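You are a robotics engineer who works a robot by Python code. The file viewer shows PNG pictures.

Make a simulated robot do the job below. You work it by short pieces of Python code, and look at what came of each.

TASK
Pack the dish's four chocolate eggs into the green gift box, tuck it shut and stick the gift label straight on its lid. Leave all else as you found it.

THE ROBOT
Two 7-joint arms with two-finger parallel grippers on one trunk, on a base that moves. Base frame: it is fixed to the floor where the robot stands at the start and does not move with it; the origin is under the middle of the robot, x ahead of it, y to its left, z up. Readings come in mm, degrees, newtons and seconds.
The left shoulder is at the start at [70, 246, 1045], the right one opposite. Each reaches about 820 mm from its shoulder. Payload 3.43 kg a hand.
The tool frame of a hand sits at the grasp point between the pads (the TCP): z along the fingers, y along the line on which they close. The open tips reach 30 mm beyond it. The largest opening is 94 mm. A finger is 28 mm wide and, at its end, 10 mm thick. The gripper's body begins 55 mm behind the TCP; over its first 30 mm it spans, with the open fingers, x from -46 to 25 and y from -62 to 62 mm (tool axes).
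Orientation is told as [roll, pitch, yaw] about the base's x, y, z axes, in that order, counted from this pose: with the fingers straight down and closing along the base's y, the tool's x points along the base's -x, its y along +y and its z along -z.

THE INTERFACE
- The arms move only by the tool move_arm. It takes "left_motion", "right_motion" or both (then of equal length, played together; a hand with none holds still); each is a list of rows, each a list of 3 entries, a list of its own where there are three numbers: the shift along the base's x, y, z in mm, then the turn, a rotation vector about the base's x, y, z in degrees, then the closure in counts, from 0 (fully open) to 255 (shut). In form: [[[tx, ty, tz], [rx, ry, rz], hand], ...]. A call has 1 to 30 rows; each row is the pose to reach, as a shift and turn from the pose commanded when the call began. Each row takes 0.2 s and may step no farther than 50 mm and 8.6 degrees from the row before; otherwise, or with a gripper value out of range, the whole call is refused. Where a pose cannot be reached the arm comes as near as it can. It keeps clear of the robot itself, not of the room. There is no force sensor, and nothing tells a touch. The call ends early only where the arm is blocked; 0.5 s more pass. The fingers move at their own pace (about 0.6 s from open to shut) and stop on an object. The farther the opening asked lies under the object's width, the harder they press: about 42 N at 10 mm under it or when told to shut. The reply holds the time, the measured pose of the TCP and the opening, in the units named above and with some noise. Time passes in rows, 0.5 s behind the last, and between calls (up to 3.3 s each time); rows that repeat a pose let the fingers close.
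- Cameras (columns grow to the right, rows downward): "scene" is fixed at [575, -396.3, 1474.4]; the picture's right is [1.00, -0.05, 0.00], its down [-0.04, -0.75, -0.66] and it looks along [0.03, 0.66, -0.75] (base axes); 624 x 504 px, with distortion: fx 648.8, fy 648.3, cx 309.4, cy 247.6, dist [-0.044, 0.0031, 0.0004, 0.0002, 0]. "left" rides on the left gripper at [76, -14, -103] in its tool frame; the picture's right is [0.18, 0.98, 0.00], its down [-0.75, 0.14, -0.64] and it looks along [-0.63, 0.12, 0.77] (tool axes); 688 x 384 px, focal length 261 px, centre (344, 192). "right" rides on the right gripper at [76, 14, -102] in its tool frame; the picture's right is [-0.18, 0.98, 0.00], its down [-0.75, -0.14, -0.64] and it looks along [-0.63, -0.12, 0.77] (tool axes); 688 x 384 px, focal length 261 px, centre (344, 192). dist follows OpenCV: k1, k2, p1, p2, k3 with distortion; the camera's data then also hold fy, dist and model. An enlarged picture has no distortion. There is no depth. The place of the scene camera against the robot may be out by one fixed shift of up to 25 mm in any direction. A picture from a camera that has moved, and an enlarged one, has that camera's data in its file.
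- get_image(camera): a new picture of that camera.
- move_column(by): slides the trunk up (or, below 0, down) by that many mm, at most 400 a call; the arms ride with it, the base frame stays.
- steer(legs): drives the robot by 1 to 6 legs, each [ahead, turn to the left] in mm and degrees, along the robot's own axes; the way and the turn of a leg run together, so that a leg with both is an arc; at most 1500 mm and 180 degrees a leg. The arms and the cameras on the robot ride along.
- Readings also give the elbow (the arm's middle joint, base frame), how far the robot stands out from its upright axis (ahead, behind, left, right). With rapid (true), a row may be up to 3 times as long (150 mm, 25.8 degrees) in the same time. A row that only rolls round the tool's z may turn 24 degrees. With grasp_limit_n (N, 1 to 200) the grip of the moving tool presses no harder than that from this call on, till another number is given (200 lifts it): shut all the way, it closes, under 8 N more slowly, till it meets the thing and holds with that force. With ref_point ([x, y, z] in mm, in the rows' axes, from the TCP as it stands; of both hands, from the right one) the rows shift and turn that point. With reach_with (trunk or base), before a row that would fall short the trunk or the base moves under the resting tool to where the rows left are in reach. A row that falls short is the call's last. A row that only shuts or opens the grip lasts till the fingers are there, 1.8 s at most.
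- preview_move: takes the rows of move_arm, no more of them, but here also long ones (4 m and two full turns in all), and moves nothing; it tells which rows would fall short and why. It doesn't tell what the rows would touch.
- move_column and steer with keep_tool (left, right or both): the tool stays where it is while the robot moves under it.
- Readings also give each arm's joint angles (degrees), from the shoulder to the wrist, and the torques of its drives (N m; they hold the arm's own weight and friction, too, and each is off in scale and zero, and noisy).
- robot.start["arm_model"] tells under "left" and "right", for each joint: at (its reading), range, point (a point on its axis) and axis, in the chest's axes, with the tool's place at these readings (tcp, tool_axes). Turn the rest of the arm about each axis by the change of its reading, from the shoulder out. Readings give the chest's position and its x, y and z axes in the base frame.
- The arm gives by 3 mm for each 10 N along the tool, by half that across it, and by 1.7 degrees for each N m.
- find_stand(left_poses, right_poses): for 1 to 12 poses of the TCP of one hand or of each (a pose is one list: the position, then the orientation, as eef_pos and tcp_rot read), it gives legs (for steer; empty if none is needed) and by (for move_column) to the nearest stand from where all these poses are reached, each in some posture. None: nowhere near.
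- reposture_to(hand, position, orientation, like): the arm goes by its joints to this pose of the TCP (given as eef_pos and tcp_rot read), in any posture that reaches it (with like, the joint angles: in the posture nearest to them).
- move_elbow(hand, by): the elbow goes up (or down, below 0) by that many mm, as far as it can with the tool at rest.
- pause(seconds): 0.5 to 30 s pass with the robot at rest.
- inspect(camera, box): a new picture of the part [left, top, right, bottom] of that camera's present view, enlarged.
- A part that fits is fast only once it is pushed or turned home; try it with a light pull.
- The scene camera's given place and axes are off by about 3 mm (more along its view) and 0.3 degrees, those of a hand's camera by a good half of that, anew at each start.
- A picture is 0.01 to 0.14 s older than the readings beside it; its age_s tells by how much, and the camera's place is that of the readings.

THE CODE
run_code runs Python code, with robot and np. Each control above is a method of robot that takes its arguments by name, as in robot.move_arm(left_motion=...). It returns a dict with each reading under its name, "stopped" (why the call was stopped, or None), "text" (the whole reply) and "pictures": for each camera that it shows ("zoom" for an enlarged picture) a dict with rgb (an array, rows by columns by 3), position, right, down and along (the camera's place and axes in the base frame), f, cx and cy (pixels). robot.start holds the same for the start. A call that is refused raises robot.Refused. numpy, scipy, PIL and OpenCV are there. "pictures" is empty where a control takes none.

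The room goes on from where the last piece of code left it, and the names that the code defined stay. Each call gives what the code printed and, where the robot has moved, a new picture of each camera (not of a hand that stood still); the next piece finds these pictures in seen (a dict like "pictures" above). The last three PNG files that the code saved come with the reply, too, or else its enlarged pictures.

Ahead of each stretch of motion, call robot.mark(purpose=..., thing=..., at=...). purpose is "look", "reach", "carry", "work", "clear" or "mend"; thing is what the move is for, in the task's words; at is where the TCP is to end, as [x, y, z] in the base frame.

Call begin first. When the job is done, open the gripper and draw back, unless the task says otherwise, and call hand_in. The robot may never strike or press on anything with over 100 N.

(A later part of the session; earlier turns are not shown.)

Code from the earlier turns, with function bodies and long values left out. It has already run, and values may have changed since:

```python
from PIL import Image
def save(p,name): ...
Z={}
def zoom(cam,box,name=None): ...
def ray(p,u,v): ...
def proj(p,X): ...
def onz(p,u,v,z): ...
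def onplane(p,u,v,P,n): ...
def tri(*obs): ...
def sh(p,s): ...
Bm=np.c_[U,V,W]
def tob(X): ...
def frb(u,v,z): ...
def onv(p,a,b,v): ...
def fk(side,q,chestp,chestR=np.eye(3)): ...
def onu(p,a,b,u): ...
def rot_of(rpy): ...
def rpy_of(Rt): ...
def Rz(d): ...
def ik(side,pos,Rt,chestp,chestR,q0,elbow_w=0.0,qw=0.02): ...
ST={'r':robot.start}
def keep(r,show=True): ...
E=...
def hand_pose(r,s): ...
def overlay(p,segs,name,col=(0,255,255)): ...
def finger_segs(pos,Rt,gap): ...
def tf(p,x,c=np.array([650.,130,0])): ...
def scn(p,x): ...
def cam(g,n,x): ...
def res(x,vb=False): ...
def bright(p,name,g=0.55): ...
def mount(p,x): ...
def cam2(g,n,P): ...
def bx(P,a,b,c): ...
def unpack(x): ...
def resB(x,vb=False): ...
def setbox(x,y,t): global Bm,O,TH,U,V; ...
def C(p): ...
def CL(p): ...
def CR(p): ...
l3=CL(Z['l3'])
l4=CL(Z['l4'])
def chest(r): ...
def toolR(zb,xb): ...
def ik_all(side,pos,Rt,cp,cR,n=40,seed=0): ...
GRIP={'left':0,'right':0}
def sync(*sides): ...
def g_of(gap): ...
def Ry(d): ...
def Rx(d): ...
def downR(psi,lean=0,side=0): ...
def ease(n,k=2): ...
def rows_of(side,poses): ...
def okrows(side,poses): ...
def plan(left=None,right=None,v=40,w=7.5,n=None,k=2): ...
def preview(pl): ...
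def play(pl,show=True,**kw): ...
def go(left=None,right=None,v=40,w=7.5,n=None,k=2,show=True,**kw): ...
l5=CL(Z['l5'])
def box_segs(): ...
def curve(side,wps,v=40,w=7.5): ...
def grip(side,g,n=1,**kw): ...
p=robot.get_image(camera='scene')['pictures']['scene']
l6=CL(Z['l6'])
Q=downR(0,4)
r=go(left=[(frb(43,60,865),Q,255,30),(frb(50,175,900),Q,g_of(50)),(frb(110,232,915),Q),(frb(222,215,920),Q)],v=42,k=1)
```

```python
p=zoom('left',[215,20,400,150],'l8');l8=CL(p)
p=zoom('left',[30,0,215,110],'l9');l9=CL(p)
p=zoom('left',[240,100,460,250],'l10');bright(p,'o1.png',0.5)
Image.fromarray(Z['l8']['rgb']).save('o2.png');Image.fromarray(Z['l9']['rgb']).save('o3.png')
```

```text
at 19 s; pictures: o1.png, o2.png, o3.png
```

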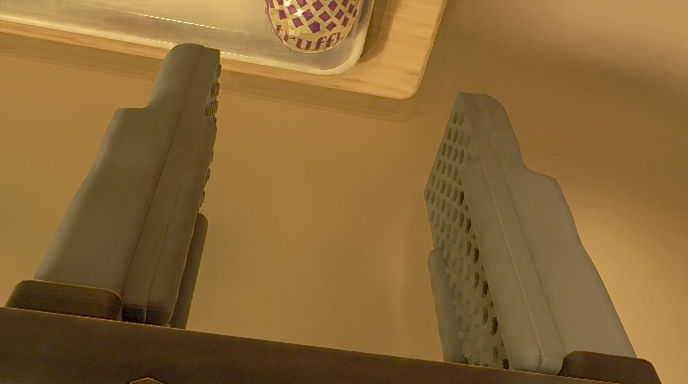

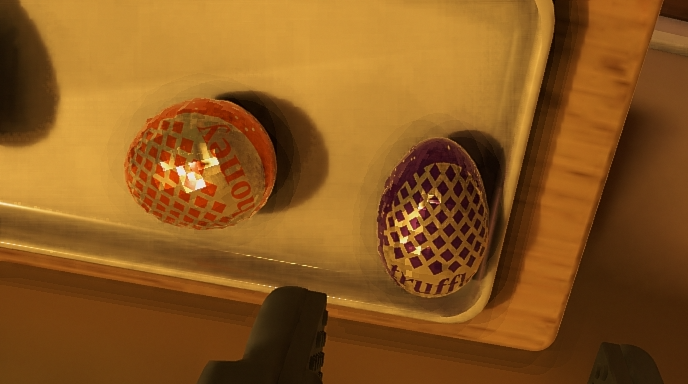

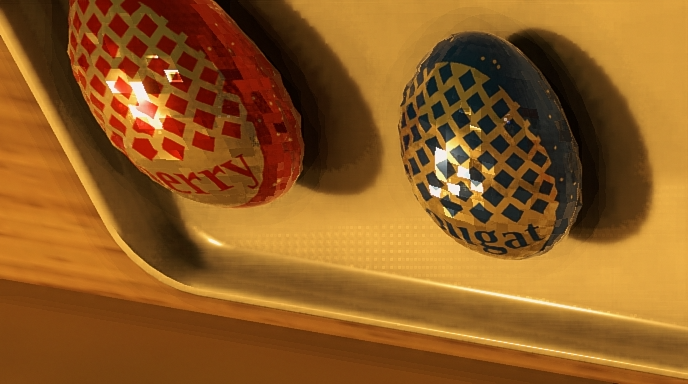

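```python
def full(p): 
    q=dict(p);q['f']=261.1;q['cx']=344;q['cy']=192;return q
def cen(p,pts):
    # centre ray of an outline: mean of the unit rays to opposite outline points
    d=np.mean([ray(p,a,b)[1] for a,b in pts],0);uv=proj(p,p['position']+100*d)[0];return (p,uv[0],uv[1])
o3=cen(l3,E['orange']);o5=cen(l5,[(95,110),(208,96),(148,50),(155,153)]);o6=cen(l6,[(38,160),(201,140),(112,86),(124,219)]);o8=cen(l8,[(125,165),(276,162),(200,98),(200,229)])
for c in [(o3,o6),(o5,o6),(o8,o6),(o3,o5),(o3,o5,o6,o8)]:
    X,e=tri(*c);print('orange',tob(X),e)
b3=cen(l3,E['blue']);b9=cen(l9,[(455,32),(530,260),(402,150),(572,135)]);b6=cen(full(l6),[(45,46),(95,147),(20,110),(118,85)])
X,e=tri(b3,b9,b6);print('blue',tob(X),e)
def edge_z(views):
    # a line along v: find u,z from several views
    A=[];b=[]
    for p,a,c in views:
        o,d=ray(p,a,c);o=tob(o);d=d@Bm;k=d[0]/d[2];A.append([1,-k]);b.append(o[0]-k*o[2])
    A=np.array(A);b=np.array(b);x=np.linalg.lstsq(A,b,rcond=None)[0];return x,A@x-b
print('back rim outer',edge_z([(l4,240,323),(l5,300,222),(l6,330,268),(l8,420,321)]))
print('table back',edge_z([(l4,240,338),(l5,300,233),(l6,330,318),(l8,420,337)]))
print('purple now',[tob(onz(l8,a,b,780)) for a,b in [(442,138),(424,297),(377,222),(490,222)]])
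print('side rim',[tob(onz(l8,a,b,778)) for a,b in [(553,30),(539,30),(492,300),(505,200),(519,200)]])
# fingertip corners in the tool frame
pos,Rt=hand_pose(ST['r'],'left');l10=CL(Z['l10'])
for a,b,y in [(220,52,-24.9),(460,93,24.9),(425,195,24.9)]:
    X=onplane(l10,a,b,pos+Rt@np.array([0,y,0]),Rt[:,1]);X2=onplane(l10,a,b,pos+Rt@np.array([14 if b<150 else -14,0,0]),Rt[:,0]);print((X-pos)@Rt,(X2-pos)@Rt)
```

```text
orange [236.4 141.9 780.4] [0.8 0.8]
orange [239.  140.3 776.1] [0.5 0.5]
orange [237.7 141.2 778.2] [0.7 0.7]
orange [236.5 142.6 782.7] [0.2 0.2]
orange [237.1 142.  779.9] [0.5 0.6 1.1 0.4]
blue [223.8  68.6 781.4] [0.4 0.7 1. ]
back rim outer (array([277.9, 776.2]), array([ 1.3, -1.5,  0.6, -0.4]))
table back (array([271.5, 802.2]), array([-3.4,  1.9, -1.1,  2.7]))
purple now [array([216.4, 211.1, 780. ]), array([267. , 214.1, 780. ]), array([244.5, 195.6, 780. ]), array([237.9, 230.1, 780. ])]
side rim [array([184.6, 235.3, 778. ]), array([185.3, 231.7, 778. ]), array([264.7, 236.8, 778. ]), array([231.1, 233.3, 778. ]), array([230.3, 237.5, 778. ])]
[ 16.5 -24.9  22.4] [ 14.  -25.3  27.5]
[15.5 24.9 24.8] [14.  25.9 28. ]
[-11.   24.9  24.3] [-14.   26.3  28.6]
at 19 s; pictures: none, as the robot has not moved
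```

```python
robot.mark(purpose='reach',thing='orange chocolate egg',at=frb(232,140.5,797).round().tolist())
Q=downR(-69,4)
r=go(left=[(frb(235,165,872),downR(-45,4),g_of(46)),(frb(235.5,142,835),Q,None,25),(frb(235.5,142,812),Q,None,14),(frb(232,140.5,797.5),Q,g_of(42),8)],k=1)
p=zoom('left',[230,60,480,260],'l11')
```

```text
t 21.9 stopped None
left box [230.3 140.9 797.1] rpy [  3.5  -1.3 -56.7] gap 41.7 q [104.   23.9  34.4  94.4 -69.  -44.9   3.6] elbow [  75.1  311.  1236.7]
right box [ 100.6 -291.5  958.2] rpy [  0.   45.1 -77.9] gap 40.1 q [148.3 104.1  18.4 124.9 -43.5 -77.9 130.9] elbow [-200.2 -565.5 1126.9]
err {'left': (np.float64(1.8), np.float64(0.3))}
at 22 s; pictures: scene, left, 055_zoom.png
```

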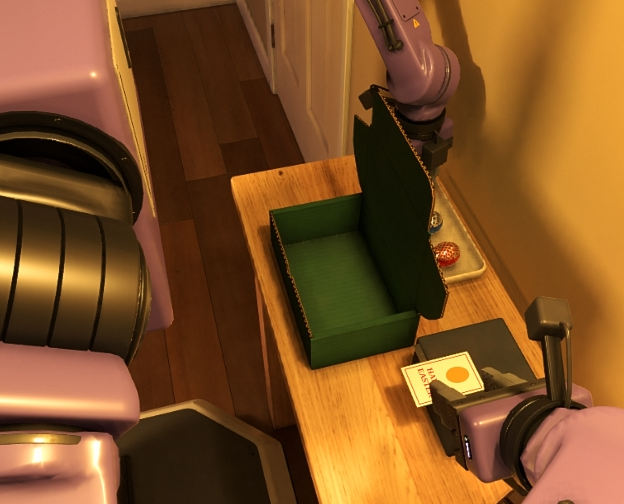

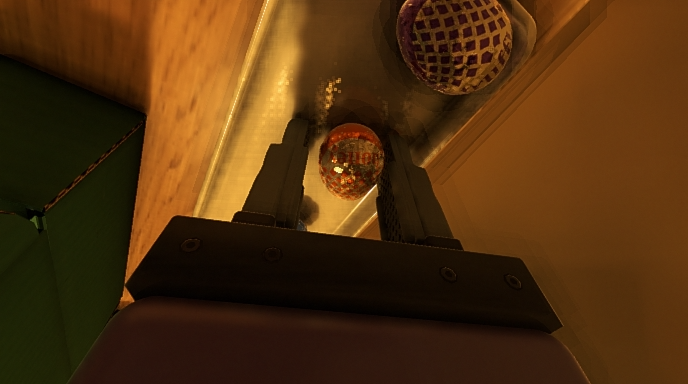

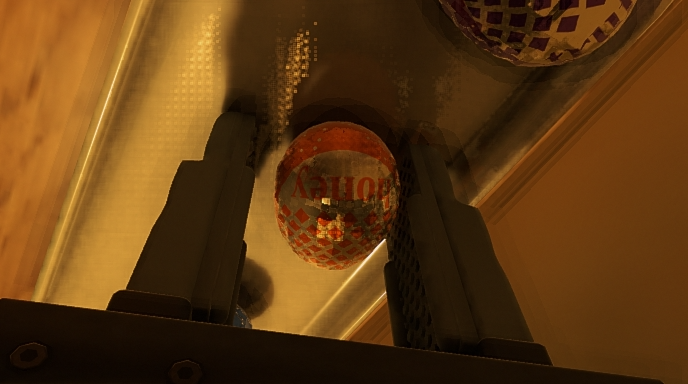

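```python
pos,Rt=hand_pose(ST['r'],'left');l11=CL(Z['l11'])
print('egg in tool',(onz(l11,338,195,780)-pos)@Rt)
r=grip('left',255,grasp_limit_n=10)
robot.mark(purpose='carry',thing='orange chocolate egg',at=frb(43,52,799).round().tolist())
r=go(left=[(frb(232,142,835),Q,255,12)],k=1)
p=zoom('left',[230,60,480,260],'l12')
```

```text
egg in tool [-1.1  5.9 17.5]
gap 34.1 [230.3 140.7 796.9] None
t 24.2 stopped None
left box [233.  143.2 834.9] rpy [  3.7  -1.3 -56.7] gap 33.8 q [109.9  25.8  34.4  98.3 -65.1 -48.    2.8] elbow [  65.6  318.6 1260.6]
right box [ 100.4 -291.6  958.2] rpy [  0.   45.1 -77.9] gap 40.1 q [148.3 104.1  18.4 124.9 -43.5 -77.9 130.9] elbow [-200.2 -565.5 1126.9]
err {'left': (np.float64(1.6), np.float64(0.2))}
at 24 s; pictures: scene, left, 059_zoom.png
```

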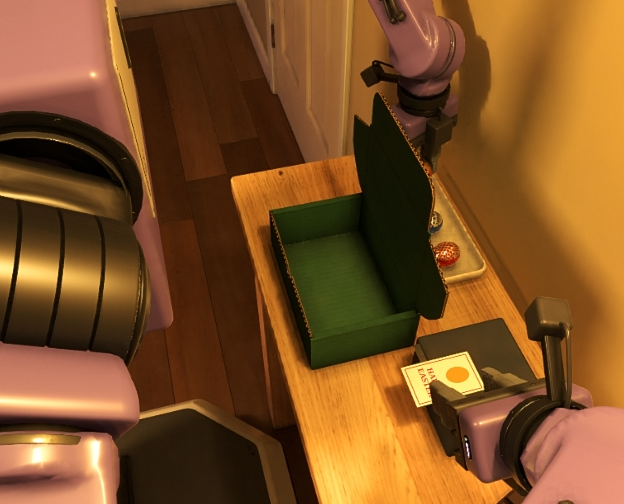

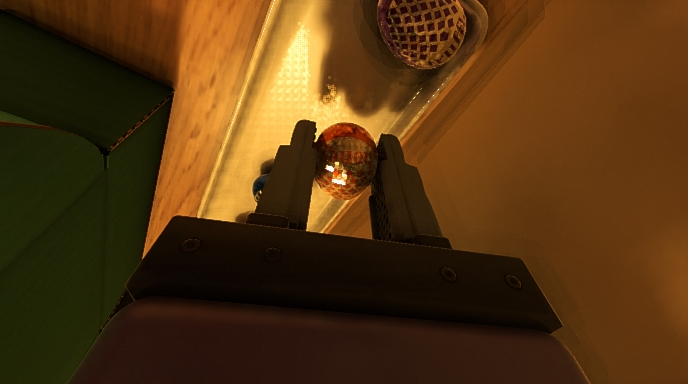

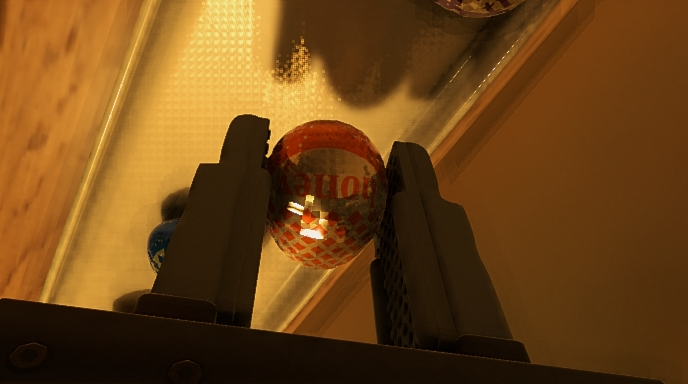

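```python
Q2=downR(0,3)
r=go(left=[(frb(205,205,865),Q,255),(frb(130,220,880),downR(-55,4)),(frb(58,175,885),downR(-30,4)),(frb(43,70,878),downR(-3,3)),(frb(43,52,840),Q2,None,22),(frb(43,52,799),Q2,None,16)],v=36,k=1)
p=zoom('scene',[240,170,400,330],'s3');bright(p,'o1.png',0.7)
```

```text
t 28.1 stopped None
left box [ 43.6  52.9 800. ] rpy [-0.2 -2.8 12.2] gap 33.8 q [107.7  11.4  34.9 124.7 -99.  -45.9 127.5] elbow [  85.   249.2 1258.6]
right box [ 100.4 -291.6  958.2] rpy [  0.   45.1 -77.9] gap 40.1 q [148.3 104.1  18.6 125.  -43.4 -78.1 131.1] elbow [-203.5 -567.2 1128.3]
err {'left': (np.float64(1.5), np.float64(0.3))}
at 28 s; pictures: scene, left, o1.png
```

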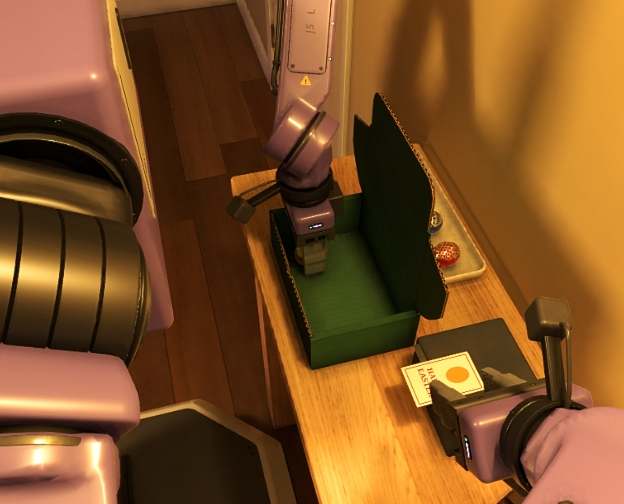

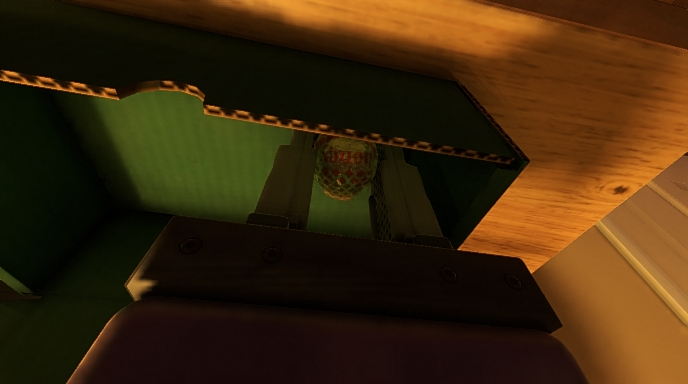

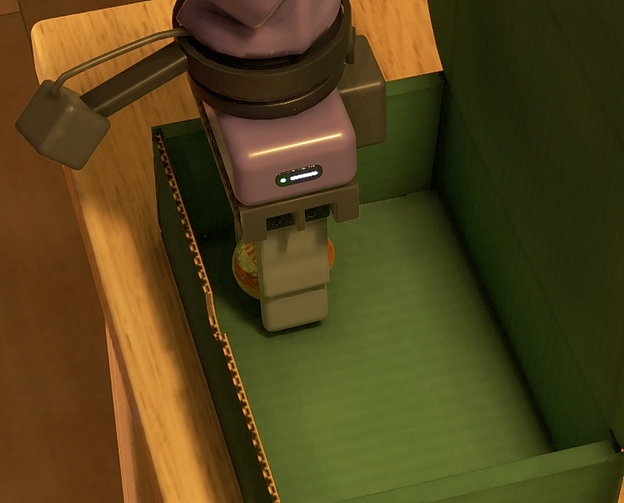

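```python
print('purple',tob(onz(l11,*proj(l11,full(l11)['position']+100*ray(full(l11),455,38)[1])[0],780)))
robot.mark(purpose='clear',thing='orange chocolate egg',at=frb(43,55,860).round().tolist())
r=grip('left',g_of(46))
robot.mark(purpose='reach',thing='purple chocolate egg',at=frb(240,196,797).round().tolist())
Q=downR(-3,4)
r=go(left=[(frb(43,54,850),Q2,None,28),(frb(52,170,885),Q),(frb(120,228,885),Q),(frb(225,218,868),Q),(frb(240,213,832),Q,None,22),(frb(240,213,811.5),Q,None,12),(frb(240,196,810.5),Q,g_of(41),7),(frb(240,195.5,797.5),Q,None,7)],v=42,k=1)
p=zoom('left',[230,60,480,260],'l13')
```

```text
purple [241.  213.3 780. ]
gap 46.3 [ 43.3  53.3 800.2] None
t 33.5 stopped None
left box [240.8 195.3 798.6] rpy [ 0.3 -3.8  9.2] gap 40.6 q [106.6  28.3  29.1  93.5 -64.9 -41.6  58.9] elbow [  61.7  334.7 1242.8]
right box [ 100.4 -291.6  958.2] rpy [  0.   45.1 -77.9] gap 40.1 q [148.3 104.1  18.5 124.9 -43.4 -78.  131. ] elbow [-199.  -566.7 1126.5]
err {'left': (np.float64(1.4), np.float64(0.2))}
at 34 s; pictures: scene, left, 066_zoom.png
```

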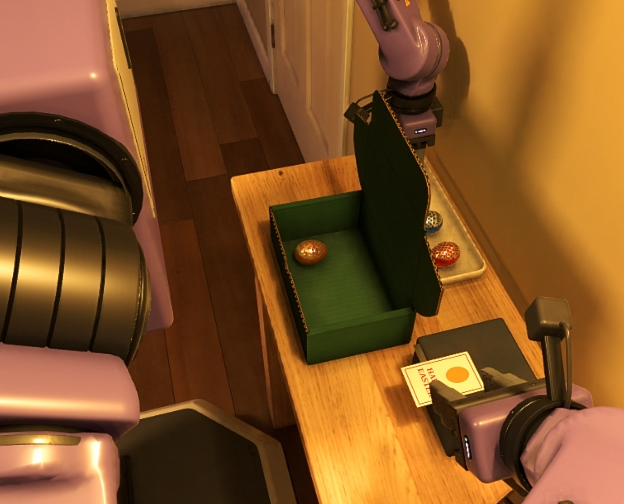

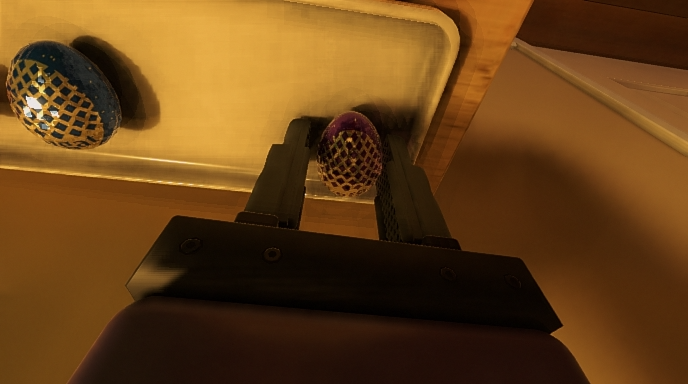

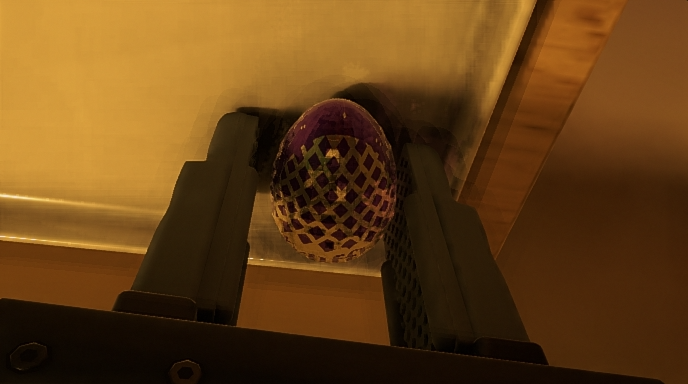

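```python
pos,Rt=hand_pose(ST['r'],'left');l13=CL(Z['l13'])
print('egg in tool',(onz(l13,334,181,780)-pos)@Rt)
p=zoom('scene',[255,180,385,285],'s4');bright(p,'o1.png',0.75)
p=zoom('scene',[290,270,450,370],'s5');bright(p,'o2.png',0.75)
```

```text
egg in tool [ 3.3  1.6 18.4]
at 34 s; pictures: o1.png, o2.png
```

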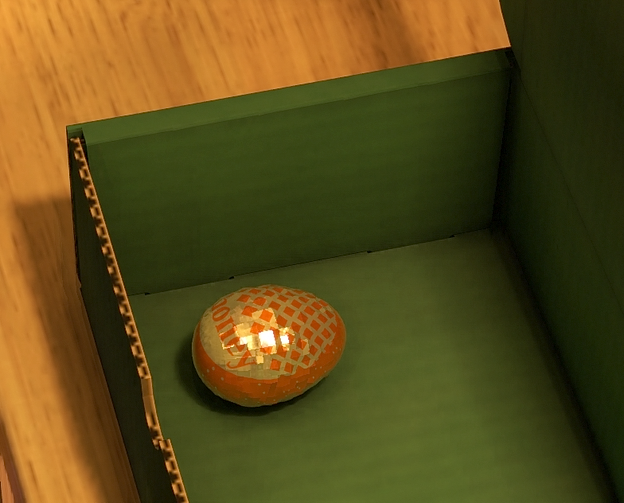

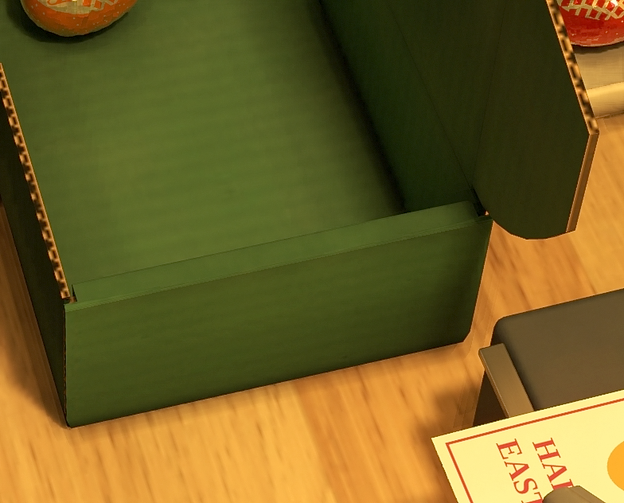

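```python
s4,s5=C(Z['s4']),C(Z['s5'])
c=[tob(onz(p,a,b,828.5)) for p,a,b in[(s4,66,126),(s4,511,48),(s5,65,311),(s5,492,218)]];print(c,'egg',tob(onz(s4,268,345,781)))
print('front ang',np.degrees(np.arctan2(-(c[0]-c[2])[0],(c[0]-c[2])[1])),'centre',(c[0]+c[2])/2)
r=grip('left',255,grasp_limit_n=10)
robot.mark(purpose='carry',thing='purple chocolate egg',at=frb(80,15,799).round().tolist())
r=go(left=[(frb(239,198,835),Q,255,12)],k=1)
```

```text
[array([  1.1, 118.4, 828.5]), array([136.2, 115.4, 828.5]), array([  -3.3, -102.9,  828.5]), array([ 133.4, -104.6,  828.5])] egg [ 46.3  61.3 781. ]
front ang -1.1271727137502625 centre [ -1.1   7.7 828.5]
gap 34.0 [240.9 195.2 798.6] None
t 35.9 stopped None
left box [240.1 199.6 834.7] rpy [ 0.2 -3.8  9.2] gap 34.0 q [112.2  31.3  29.5  97.7 -62.7 -45.6  58.9] elbow [  48.   344.  1268.6]
right box [ 100.6 -291.5  958.2] rpy [  0.   45.1 -77.9] gap 40.1 q [148.3 104.1  18.4 124.9 -43.4 -78.  130.9] elbow [-201.8 -568.3 1129.5]
err {'left': (np.float64(2.0), np.float64(0.2))}
at 36 s; pictures: scene, left
```

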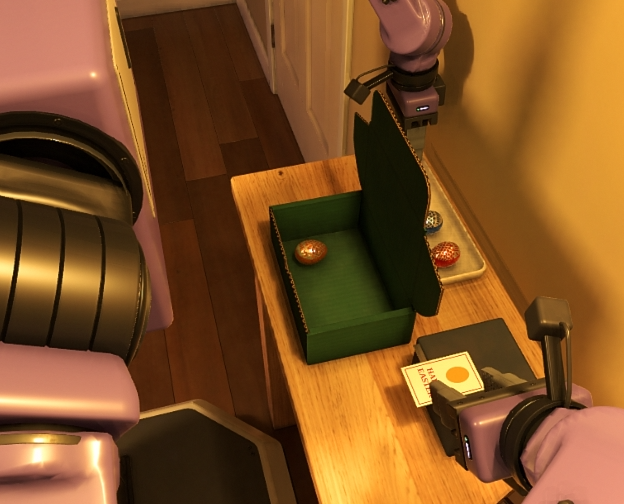

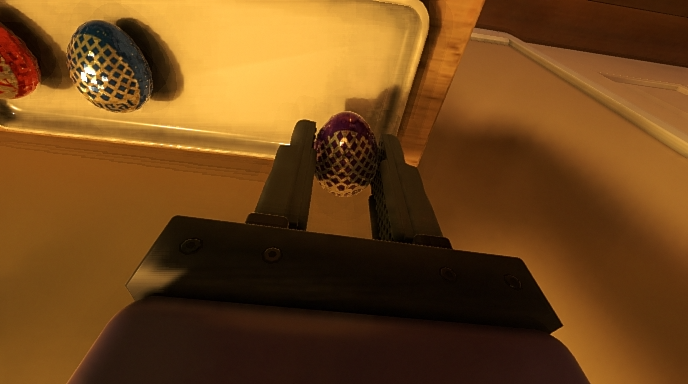

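```python
Q2=downR(0,10)
r=go(left=[(frb(215,226,870),Q,255),(frb(135,236,888),Q),(frb(56,195,893),downR(0,6)),(frb(52,100,893),downR(0,9)),(frb(76,18,872),Q2),(frb(81,14,835),Q2,None,22),(frb(82,14,800.5),Q2,None,16)],v=36,k=1)
p=zoom('scene',[240,170,400,330],'s3');bright(p,'o1.png',0.7)
```

```text
t 39.8 stopped None
left box [ 81.3  14.3 800.8] rpy [-0.1 -9.7 12.4] gap 34.0 q [106.6   5.1  38.4 118.2 -99.8 -49.5 132.9] elbow [  88.   220.2 1254.7]
right box [ 100.1 -291.8  958.7] rpy [  0.   45.2 -77.9] gap 40.1 q [148.1 104.2  18.9 125.  -43.4 -78.3 131.2] elbow [-203.3 -564.7 1128.1]
err {'left': (np.float64(0.8), np.float64(0.3))}
at 40 s; pictures: scene, left, o1.png
```

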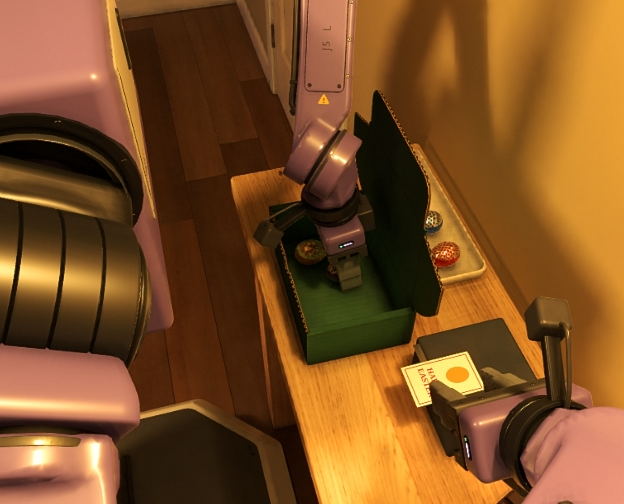

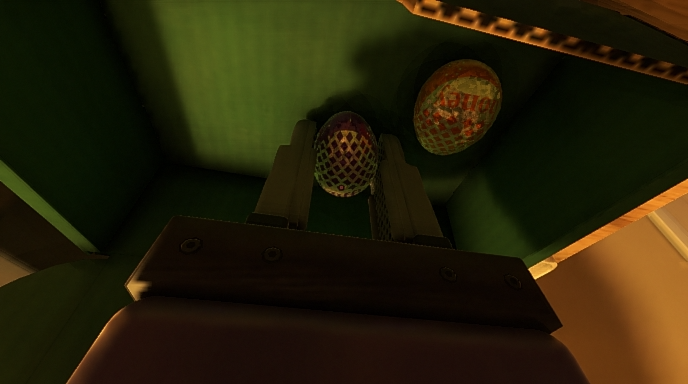

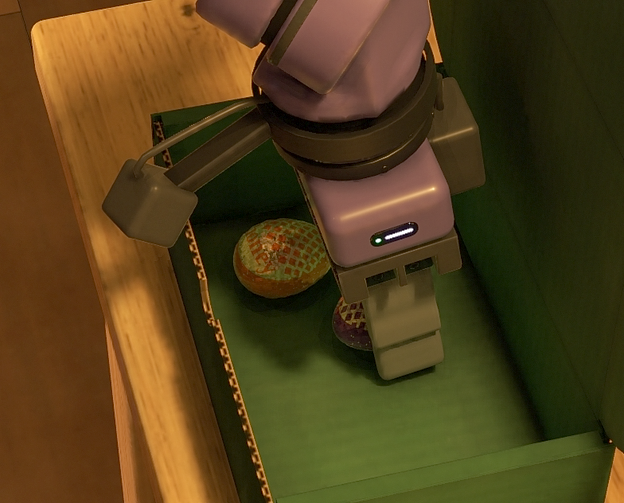

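```python
def sim(side,poses,q0=None,r=None):
    r=r or ST['r'];cp,cR=chest(r);q=np.array(r[side+'_joint angles']) if q0 is None else q0;out=[]
    for p,Q,g in poses:
        q,e=ik(side,p,Q,cp,cR,q,qw=0.05);out.append((q,e,tob(fk(side,q,cp,cR)[2])))
    return out
def segd(a,b,c,d):
    s=np.linspace(0,1,40)[:,None];A=a+(b-a)*s;B=c+(d-c)*s
    return np.linalg.norm(A[:,None]-B[None],axis=2).min()
Q3=downR(42,-2)
pl=plan(left=[(frb(76,14,860),Q2,None,28),(frb(62,30,1010),downR(12,8)),(frb(95,48,1078),downR(22,5)),(frb(190,64,1078),downR(36,0)),(frb(224,68.6,1010),Q3,g_of(52)),(frb(224,68.6,870),Q3)],v=45,k=1)
preview(pl)
for (q,e,P),(p,Q,g) in list(zip(sim('left',pl['left']),pl['left']))[::2]:
    print(tob(p).round(0),q.round(0),'elbow',P[3].round(0),'clear',round(segd(P[5],P[4],np.array([131,-90,1025.]),np.array([131,105,1025.]))))
for v in (68.6,5.5):
    q,e,P=sim('left',[(frb(224,v,797),Q3,0)],q0=np.array([106.6,28.3,29.1,93.5,-64.9,-41.6,100]))[0]
    print(v,q.round(0),P[3].round(0),round(segd(P[5],P[4],np.array([131,-90,1025.]),np.array([131,105,1025.]))))
```

```text
17 rows: every row is in reach
[ 81.  14. 811.] [108.   6.  39. 120. -99. -50. 133.] elbow [  88.  218. 1261.] clear 73
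[ 76.  14. 863.] [117.   9.  43. 126. -90. -52. 130.] elbow [  74.  233. 1303.] clear 92
[ 67.  20. 940.] [128.  16.  49. 133. -73. -56. 127.] elbow [  40.  269. 1353.] clear 139
[  63.   32. 1022.] [139.  26.  55. 136. -53. -66. 123.] elbow [  -5.  315. 1385.] clear 207
[ 105.   51. 1078.] [143.  32.  55. 127. -37. -76. 120.] elbow [ -25.  342. 1388.] clear 246
[ 188.   64. 1078.] [136.  28.  52. 108. -31. -82. 118.] elbow [   3.  325. 1371.] clear 249
[ 224.   69. 1010.] [126.  24.  48. 100. -35. -76. 118.] elbow [  38.  307. 1337.] clear 201
[224.  69. 932.] [118.  22.  45.  99. -45. -66. 117.] elbow [  60.  296. 1302.] clear 139
[224.  69. 870.] [110.  19.  43.  95. -51. -60. 117.] elbow [  76.  283. 1267.] clear 104
68.6 [103.  12.  36.  88. -53. -49. 112.] [  90.  252. 1231.] 77
5.5 [100.   3.  39.  81. -49. -52. 116.] [  95.  207. 1219.] 76
at 40 s; pictures: scene
```

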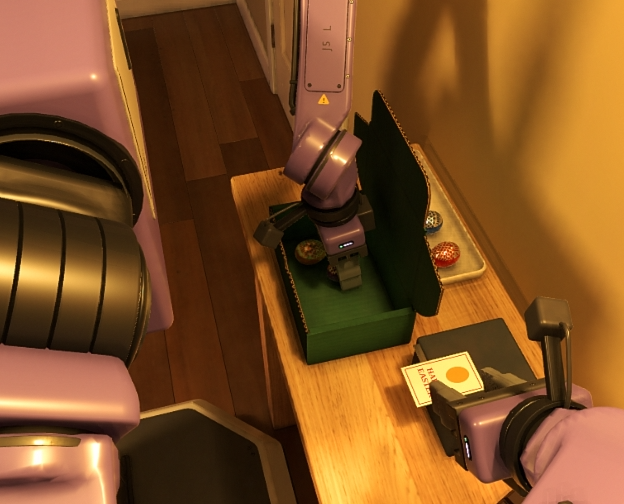

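```python
robot.mark(purpose='clear',thing='purple chocolate egg',at=frb(76,14,860).round().tolist())
r=grip('left',g_of(46))
robot.mark(purpose='reach',thing='blue chocolate egg',at=frb(224,68.6,797).round().tolist())
r=go(left=[(frb(76,14,860),Q2,None,28),(frb(62,30,1010),downR(12,8)),(frb(92,48,1082),downR(22,5)),(frb(190,64,1082),downR(36,0)),(frb(224,68.6,1010),Q3,g_of(52)),(frb(224,68.6,870),Q3)],v=45,k=1)
p=zoom('left',[150,0,500,200],'l14')
p=zoom('scene',[340,40,520,260],'s6')
```

```text
gap 46.1 [ 81.4  14.3 800.7] None
t 44.3 stopped None
left box [223.2  70.1 872.5] rpy [ 1.4  1.8 54.3] gap 52.1 q [110.3  17.8  41.3  94.5 -50.1 -58.3 115.6] elbow [  76.4  279.6 1269.9]
right box [ 100.1 -291.6  958.6] rpy [  0.   45.1 -77.9] gap 40.1 q [148.2 104.2  18.4 124.9 -43.6 -77.9 130.8] elbow [-203.2 -567.6 1129.2]
err {'left': (np.float64(3.0), np.float64(0.3))}
at 44 s; pictures: scene, left, 080_zoom.png, 081_zoom.png
```

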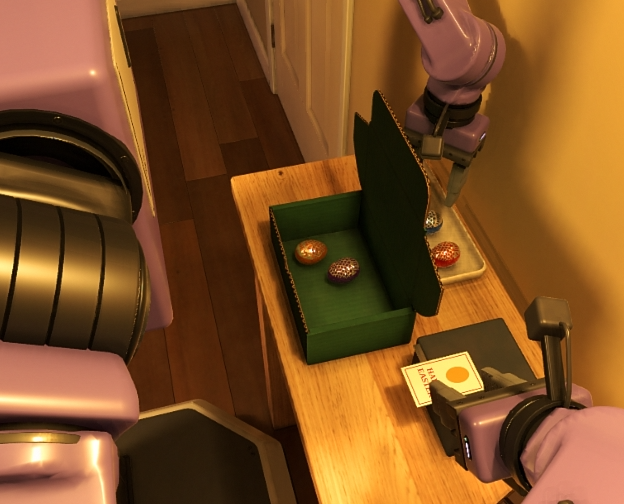

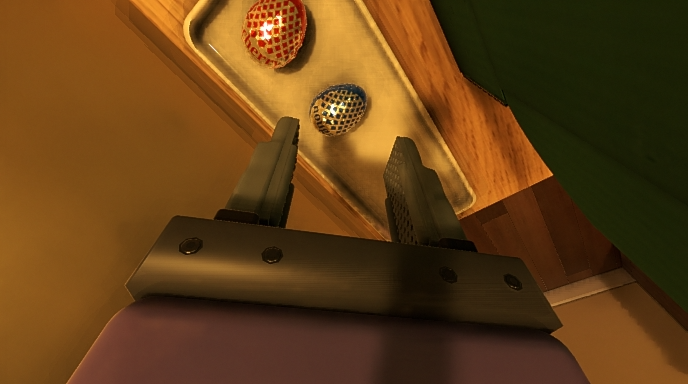

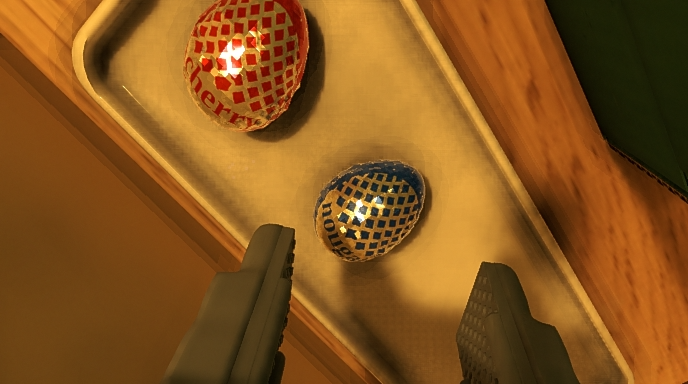

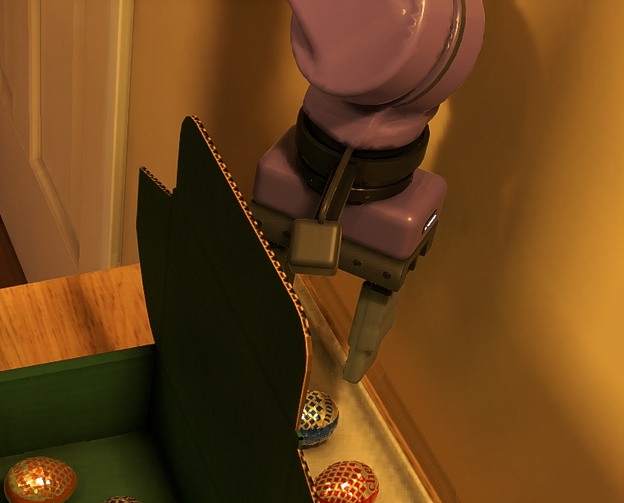

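```python
l14=CL(Z['l14'])
b=tob(onz(*cen(l14,[(314,225),(425,195),(385,160),(352,263)]),780));rd=tob(onz(*cen(full(l14),[(242,40),(307,20),(285,-8),(275,68)]),780));print(b,rd)
print('rim right',tob(onz(l14,73,50,777)),tob(onz(l14,100,0,777)),tob(onz(l14,113,0,777)),'floor edge',tob(onz(l14,140,5,763)))
r=go(left=[(frb(b[0]+1,b[1],825),Q3,None,25),(frb(b[0]+1,b[1],797),Q3,None,12)],k=1)
r=grip('left',255,grasp_limit_n=10)
p=zoom('left',[230,60,480,260],'l15')
```

```text
[225.5  69.3 780. ] [224.   5. 780.]
rim right [269.3 -32.8 777. ] [250.6 -35.3 777. ] [247.4 -32.8 777. ] floor edge [246.1 -29.4 763. ]
t 45.7 stopped None
left box [228.4  69.3 797.4] rpy [ 1.4  1.8 54.3] gap 52.1 q [100.1  13.6  39.   85.8 -54.6 -51.9 112.9] elbow [  86.8  261.5 1223.1]
right box [ 100.3 -291.7  958.6] rpy [  0.   45.1 -77.9] gap 40.1 q [148.2 104.1  18.3 124.9 -43.6 -77.9 130.8] elbow [-203.2 -567.6 1129.2]
err {'left': (np.float64(1.9), np.float64(0.3))}
gap 40.8 [228.4  69.2 797.1] None
at 47 s; pictures: scene, left, 085_zoom.png
```

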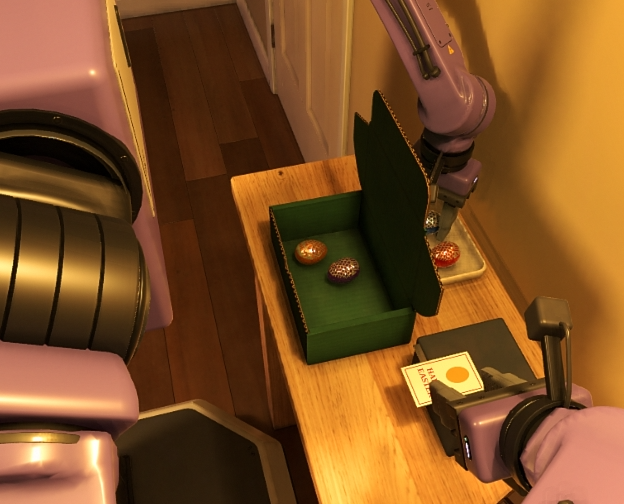

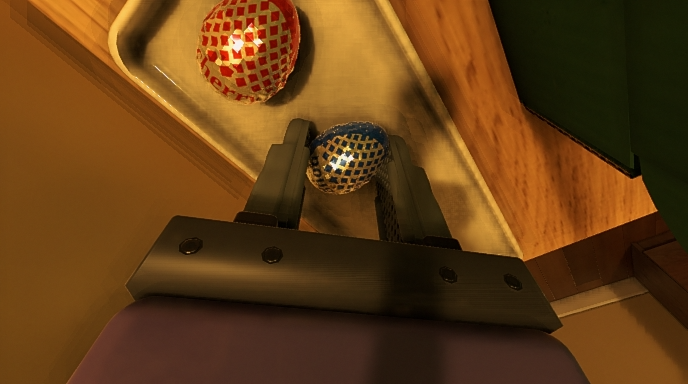

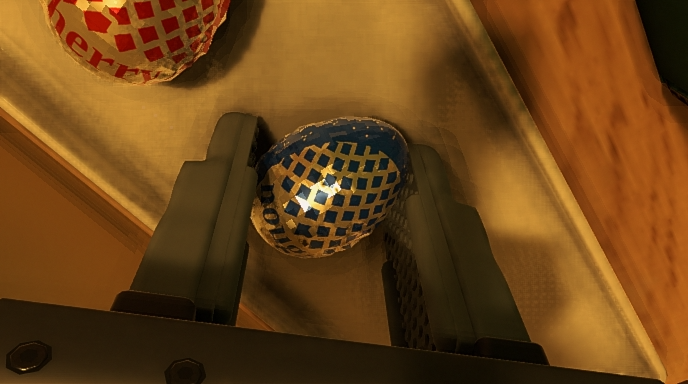

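```python
robot.mark(purpose='carry',thing='blue chocolate egg',at=frb(43,-22,799).round().tolist())
r=go(left=[(frb(226,69.3,835),Q3,255,12)],k=1)
p=zoom('left',[230,60,480,260],'l16')
```

```text
t 48.3 stopped None
left box [226.5  68.5 836.5] rpy [ 1.4  1.8 54.3] gap 40.8 q [106.1  15.5  39.8  90.6 -51.7 -54.9 114. ] elbow [  81.1  271.4 1251.4]
right box [ 100.1 -291.6  958.7] rpy [  0.   45.1 -77.9] gap 40.1 q [148.1 104.2  18.9 125.  -43.3 -78.3 131.2] elbow [-202.4 -568.3 1128.7]
err {'left': (np.float64(1.8), np.float64(0.3))}
at 48 s; pictures: scene, left, 088_zoom.png
```

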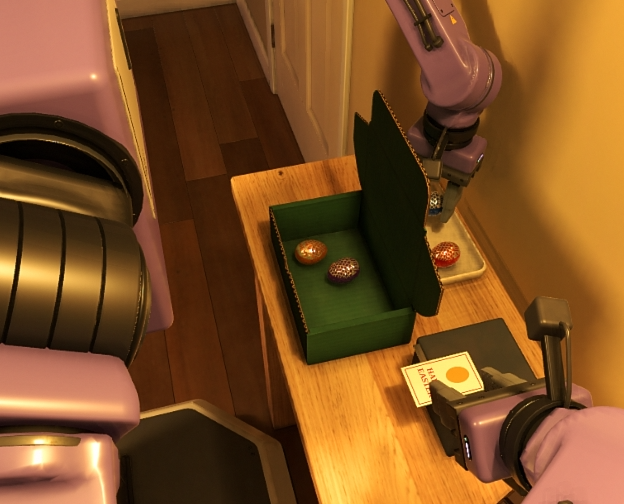

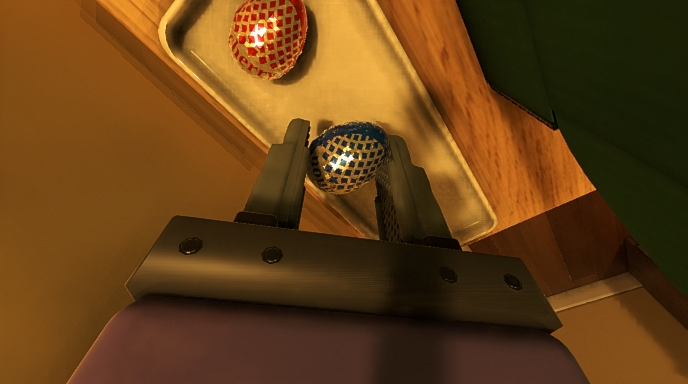

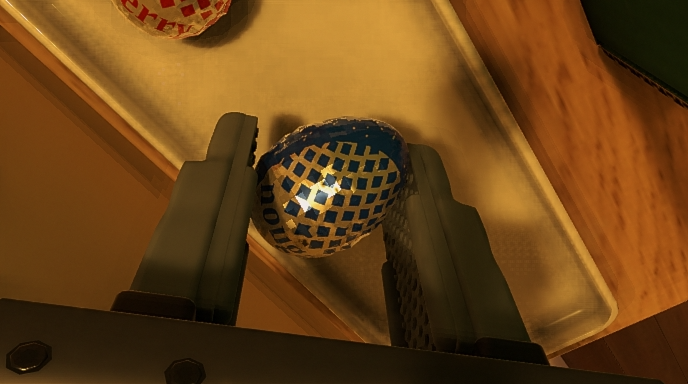

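```python
p=C(zoom('scene',[270,200,400,330],'s7'));print('purple',tob(onz(C(seen['scene']),343.5,269.5,781)))
print('red',tob(onz(*cen(full(CL(Z['l15'])),[(196,55),(299,32),(260,-6),(250,104)]),780)))
Q2=downR(8,2)
r=go(left=[(frb(226,66,1010),Q3,255),(frb(192,56,1086),downR(40,-1)),(frb(90,20,1086),downR(26,2)),(frb(48,-8,1010),downR(15,3)),(frb(40,-13,850),Q2),(frb(40,-13,799),Q2,None,18)],v=40,k=2)
p=zoom('scene',[240,190,400,350],'s3');bright(p,'o1.png',0.7)
```

```text
purple [ 81.1  18.8 781. ]
red [223.5   4.5 780. ]
t 52.9 stopped None
left box [ 40.2 -11.9 800.3] rpy [-0.1 -1.9 20.6] gap 40.8 q [108.9  -3.2  38.5 117.  -87.1 -42.  134.9] elbow [  82.6  173.7 1266.7]
right box [ 100.2 -291.7  958.6] rpy [  0.   45.1 -77.9] gap 40.1 q [148.1 104.2  18.7 125.  -43.4 -78.1 131.1] elbow [-200.5 -564.4 1128. ]
err {'left': (np.float64(1.7), np.float64(0.4))}
at 53 s; pictures: scene, left, o1.png
```

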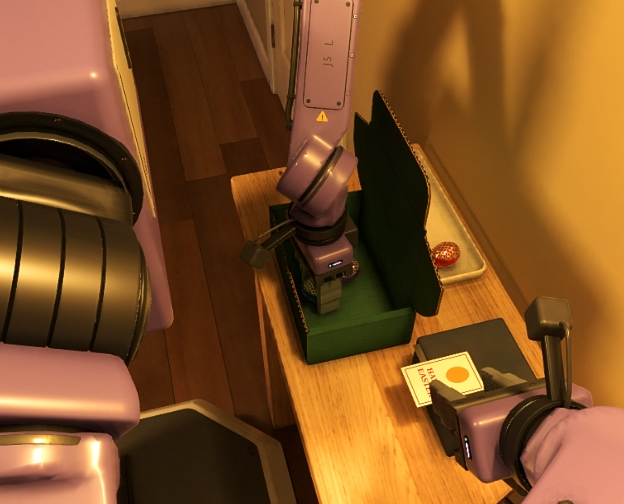

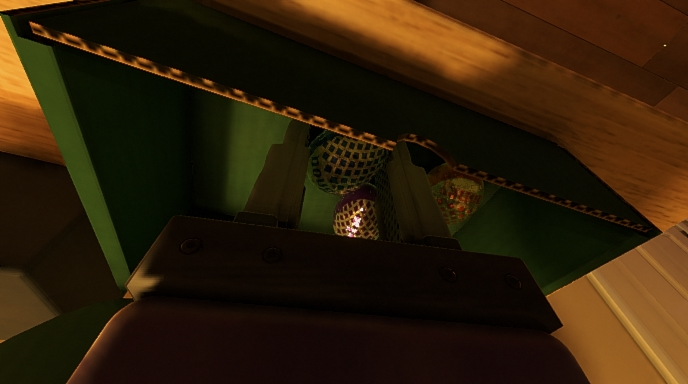

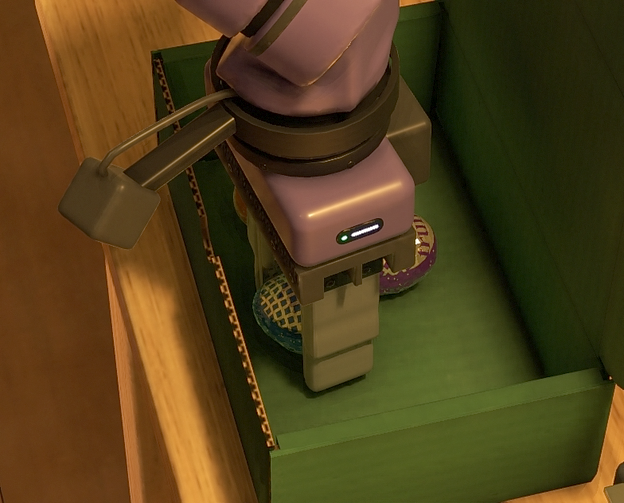

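```python
robot.mark(purpose='clear',thing='blue chocolate egg',at=frb(40,-13,860).round().tolist())
r=grip('left',g_of(49))
robot.mark(purpose='reach',thing='red chocolate egg',at=frb(224,6,797).round().tolist())
r=go(left=[(frb(40,-13,860),Q2,None,28),(frb(48,-8,1010),downR(17,3)),(frb(90,-2,1082),downR(26,2)),(frb(190,4,1082),downR(38,0)),(frb(224.5,5,1010),Q3),(frb(224.5,5,850),Q3),(frb(224,5.5,815),Q3,None,18),(frb(223.5,6.5,797),Q3,None,10)],v=45,k=1)
p=zoom('left',[230,60,480,260],'l17')
```

```text
gap 49.0 [ 40.3 -12.  799.8] None
t 58.3 stopped None
left box [225.3   5.4 796.4] rpy [ 1.6  1.6 54.4] gap 49.0 q [ 99.3   3.2  39.6  80.1 -48.9 -52.9 116. ] elbow [  96.9  208.  1215.5]
right box [ 100.2 -291.7  958.7] rpy [  0.   45.1 -77.9] gap 40.1 q [148.1 104.2  18.9 125.  -43.4 -78.2 131.2] elbow [-202.6 -565.3 1123.7]
err {'left': (np.float64(2.2), np.float64(0.3))}
at 58 s; pictures: scene, left, 096_zoom.png
```

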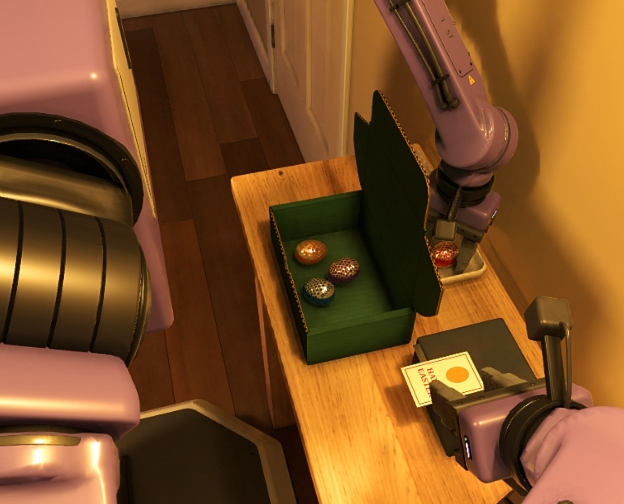

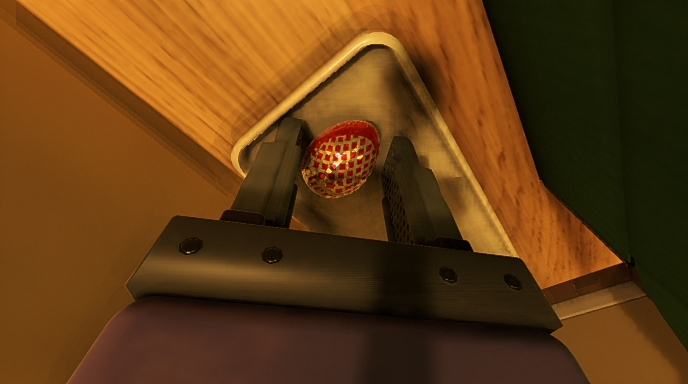

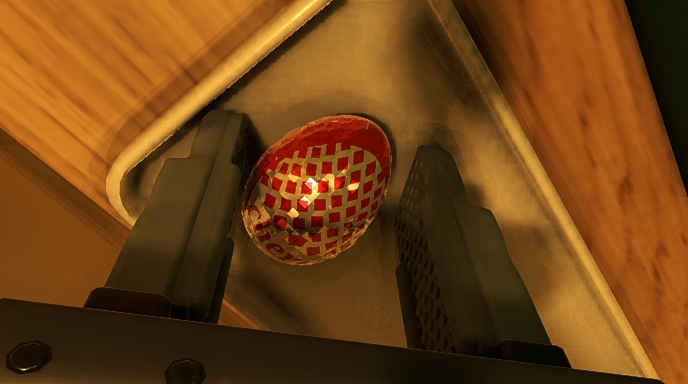

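```python
S=C(seen['scene']);print('blue',tob(onz(S,319,291.5,781)),'purple',tob(onz(S,343.5,269.5,781)))
r=grip('left',255,grasp_limit_n=10);g0=r['left_finger_gap']
robot.mark(purpose='carry',thing='red chocolate egg',at=frb(82,-41,801).round().tolist())
r=go(left=[(frb(224.5,6,835),Q3,255,12)],k=1)
assert r['left_finger_gap']>32 and abs(r['left_finger_gap']-g0)<1.5
Q2=downR(2,12)
r=go(left=[(frb(225,4,1010),Q3,255),(frb(192,-6,1086),downR(40,-1)),(frb(95,-28,1086),downR(22,6)),(frb(64,-39,1010),downR(8,11)),(frb(78,-41,850),Q2),(frb(82,-41,800.5),Q2,None,18)],v=40,k=2)
p=zoom('scene',[260,200,420,360],'s3');bright(p,'o1.png',0.7)
```

```text
blue [ 38.5  -8.9 781. ] purple [ 81.1  18.8 781. ]
gap 36.8 [225.1   5.8 796. ] None
t 60.8 stopped None
left box [224.9   7.1 834.7] rpy [ 1.5  1.6 54.2] gap 36.8 q [104.1   5.4  41.3  84.3 -47.2 -55.7 117.3] elbow [  90.7  218.9 1242.3]
right box [ 100.2 -291.8  958.7] rpy [  0.   45.1 -77.9] gap 40.1 q [148.1 104.1  18.5 124.9 -43.5 -78.  130.9] elbow [-199.5 -566.3 1127.9]
err {'left': (np.float64(1.2), np.float64(0.2))}
t 65.3 stopped None
left box [ 83.1 -39.9 800.8] rpy [ -0.5 -12.   14.5] gap 36.8 q [111.  -11.5  37.6 111.2 -93.1 -42.5 138.4] elbow [  74.1  133.4 1272.3]
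right box [ 100.2 -291.7  958.7] rpy [  0.   45.1 -77.9] gap 40.1 q [148.1 104.2  18.7 125.  -43.4 -78.1 131. ] elbow [-203.  -566.  1127.2]
err {'left': (np.float64(1.6), np.float64(0.2))}
at 65 s; pictures: scene, left, o1.png
```

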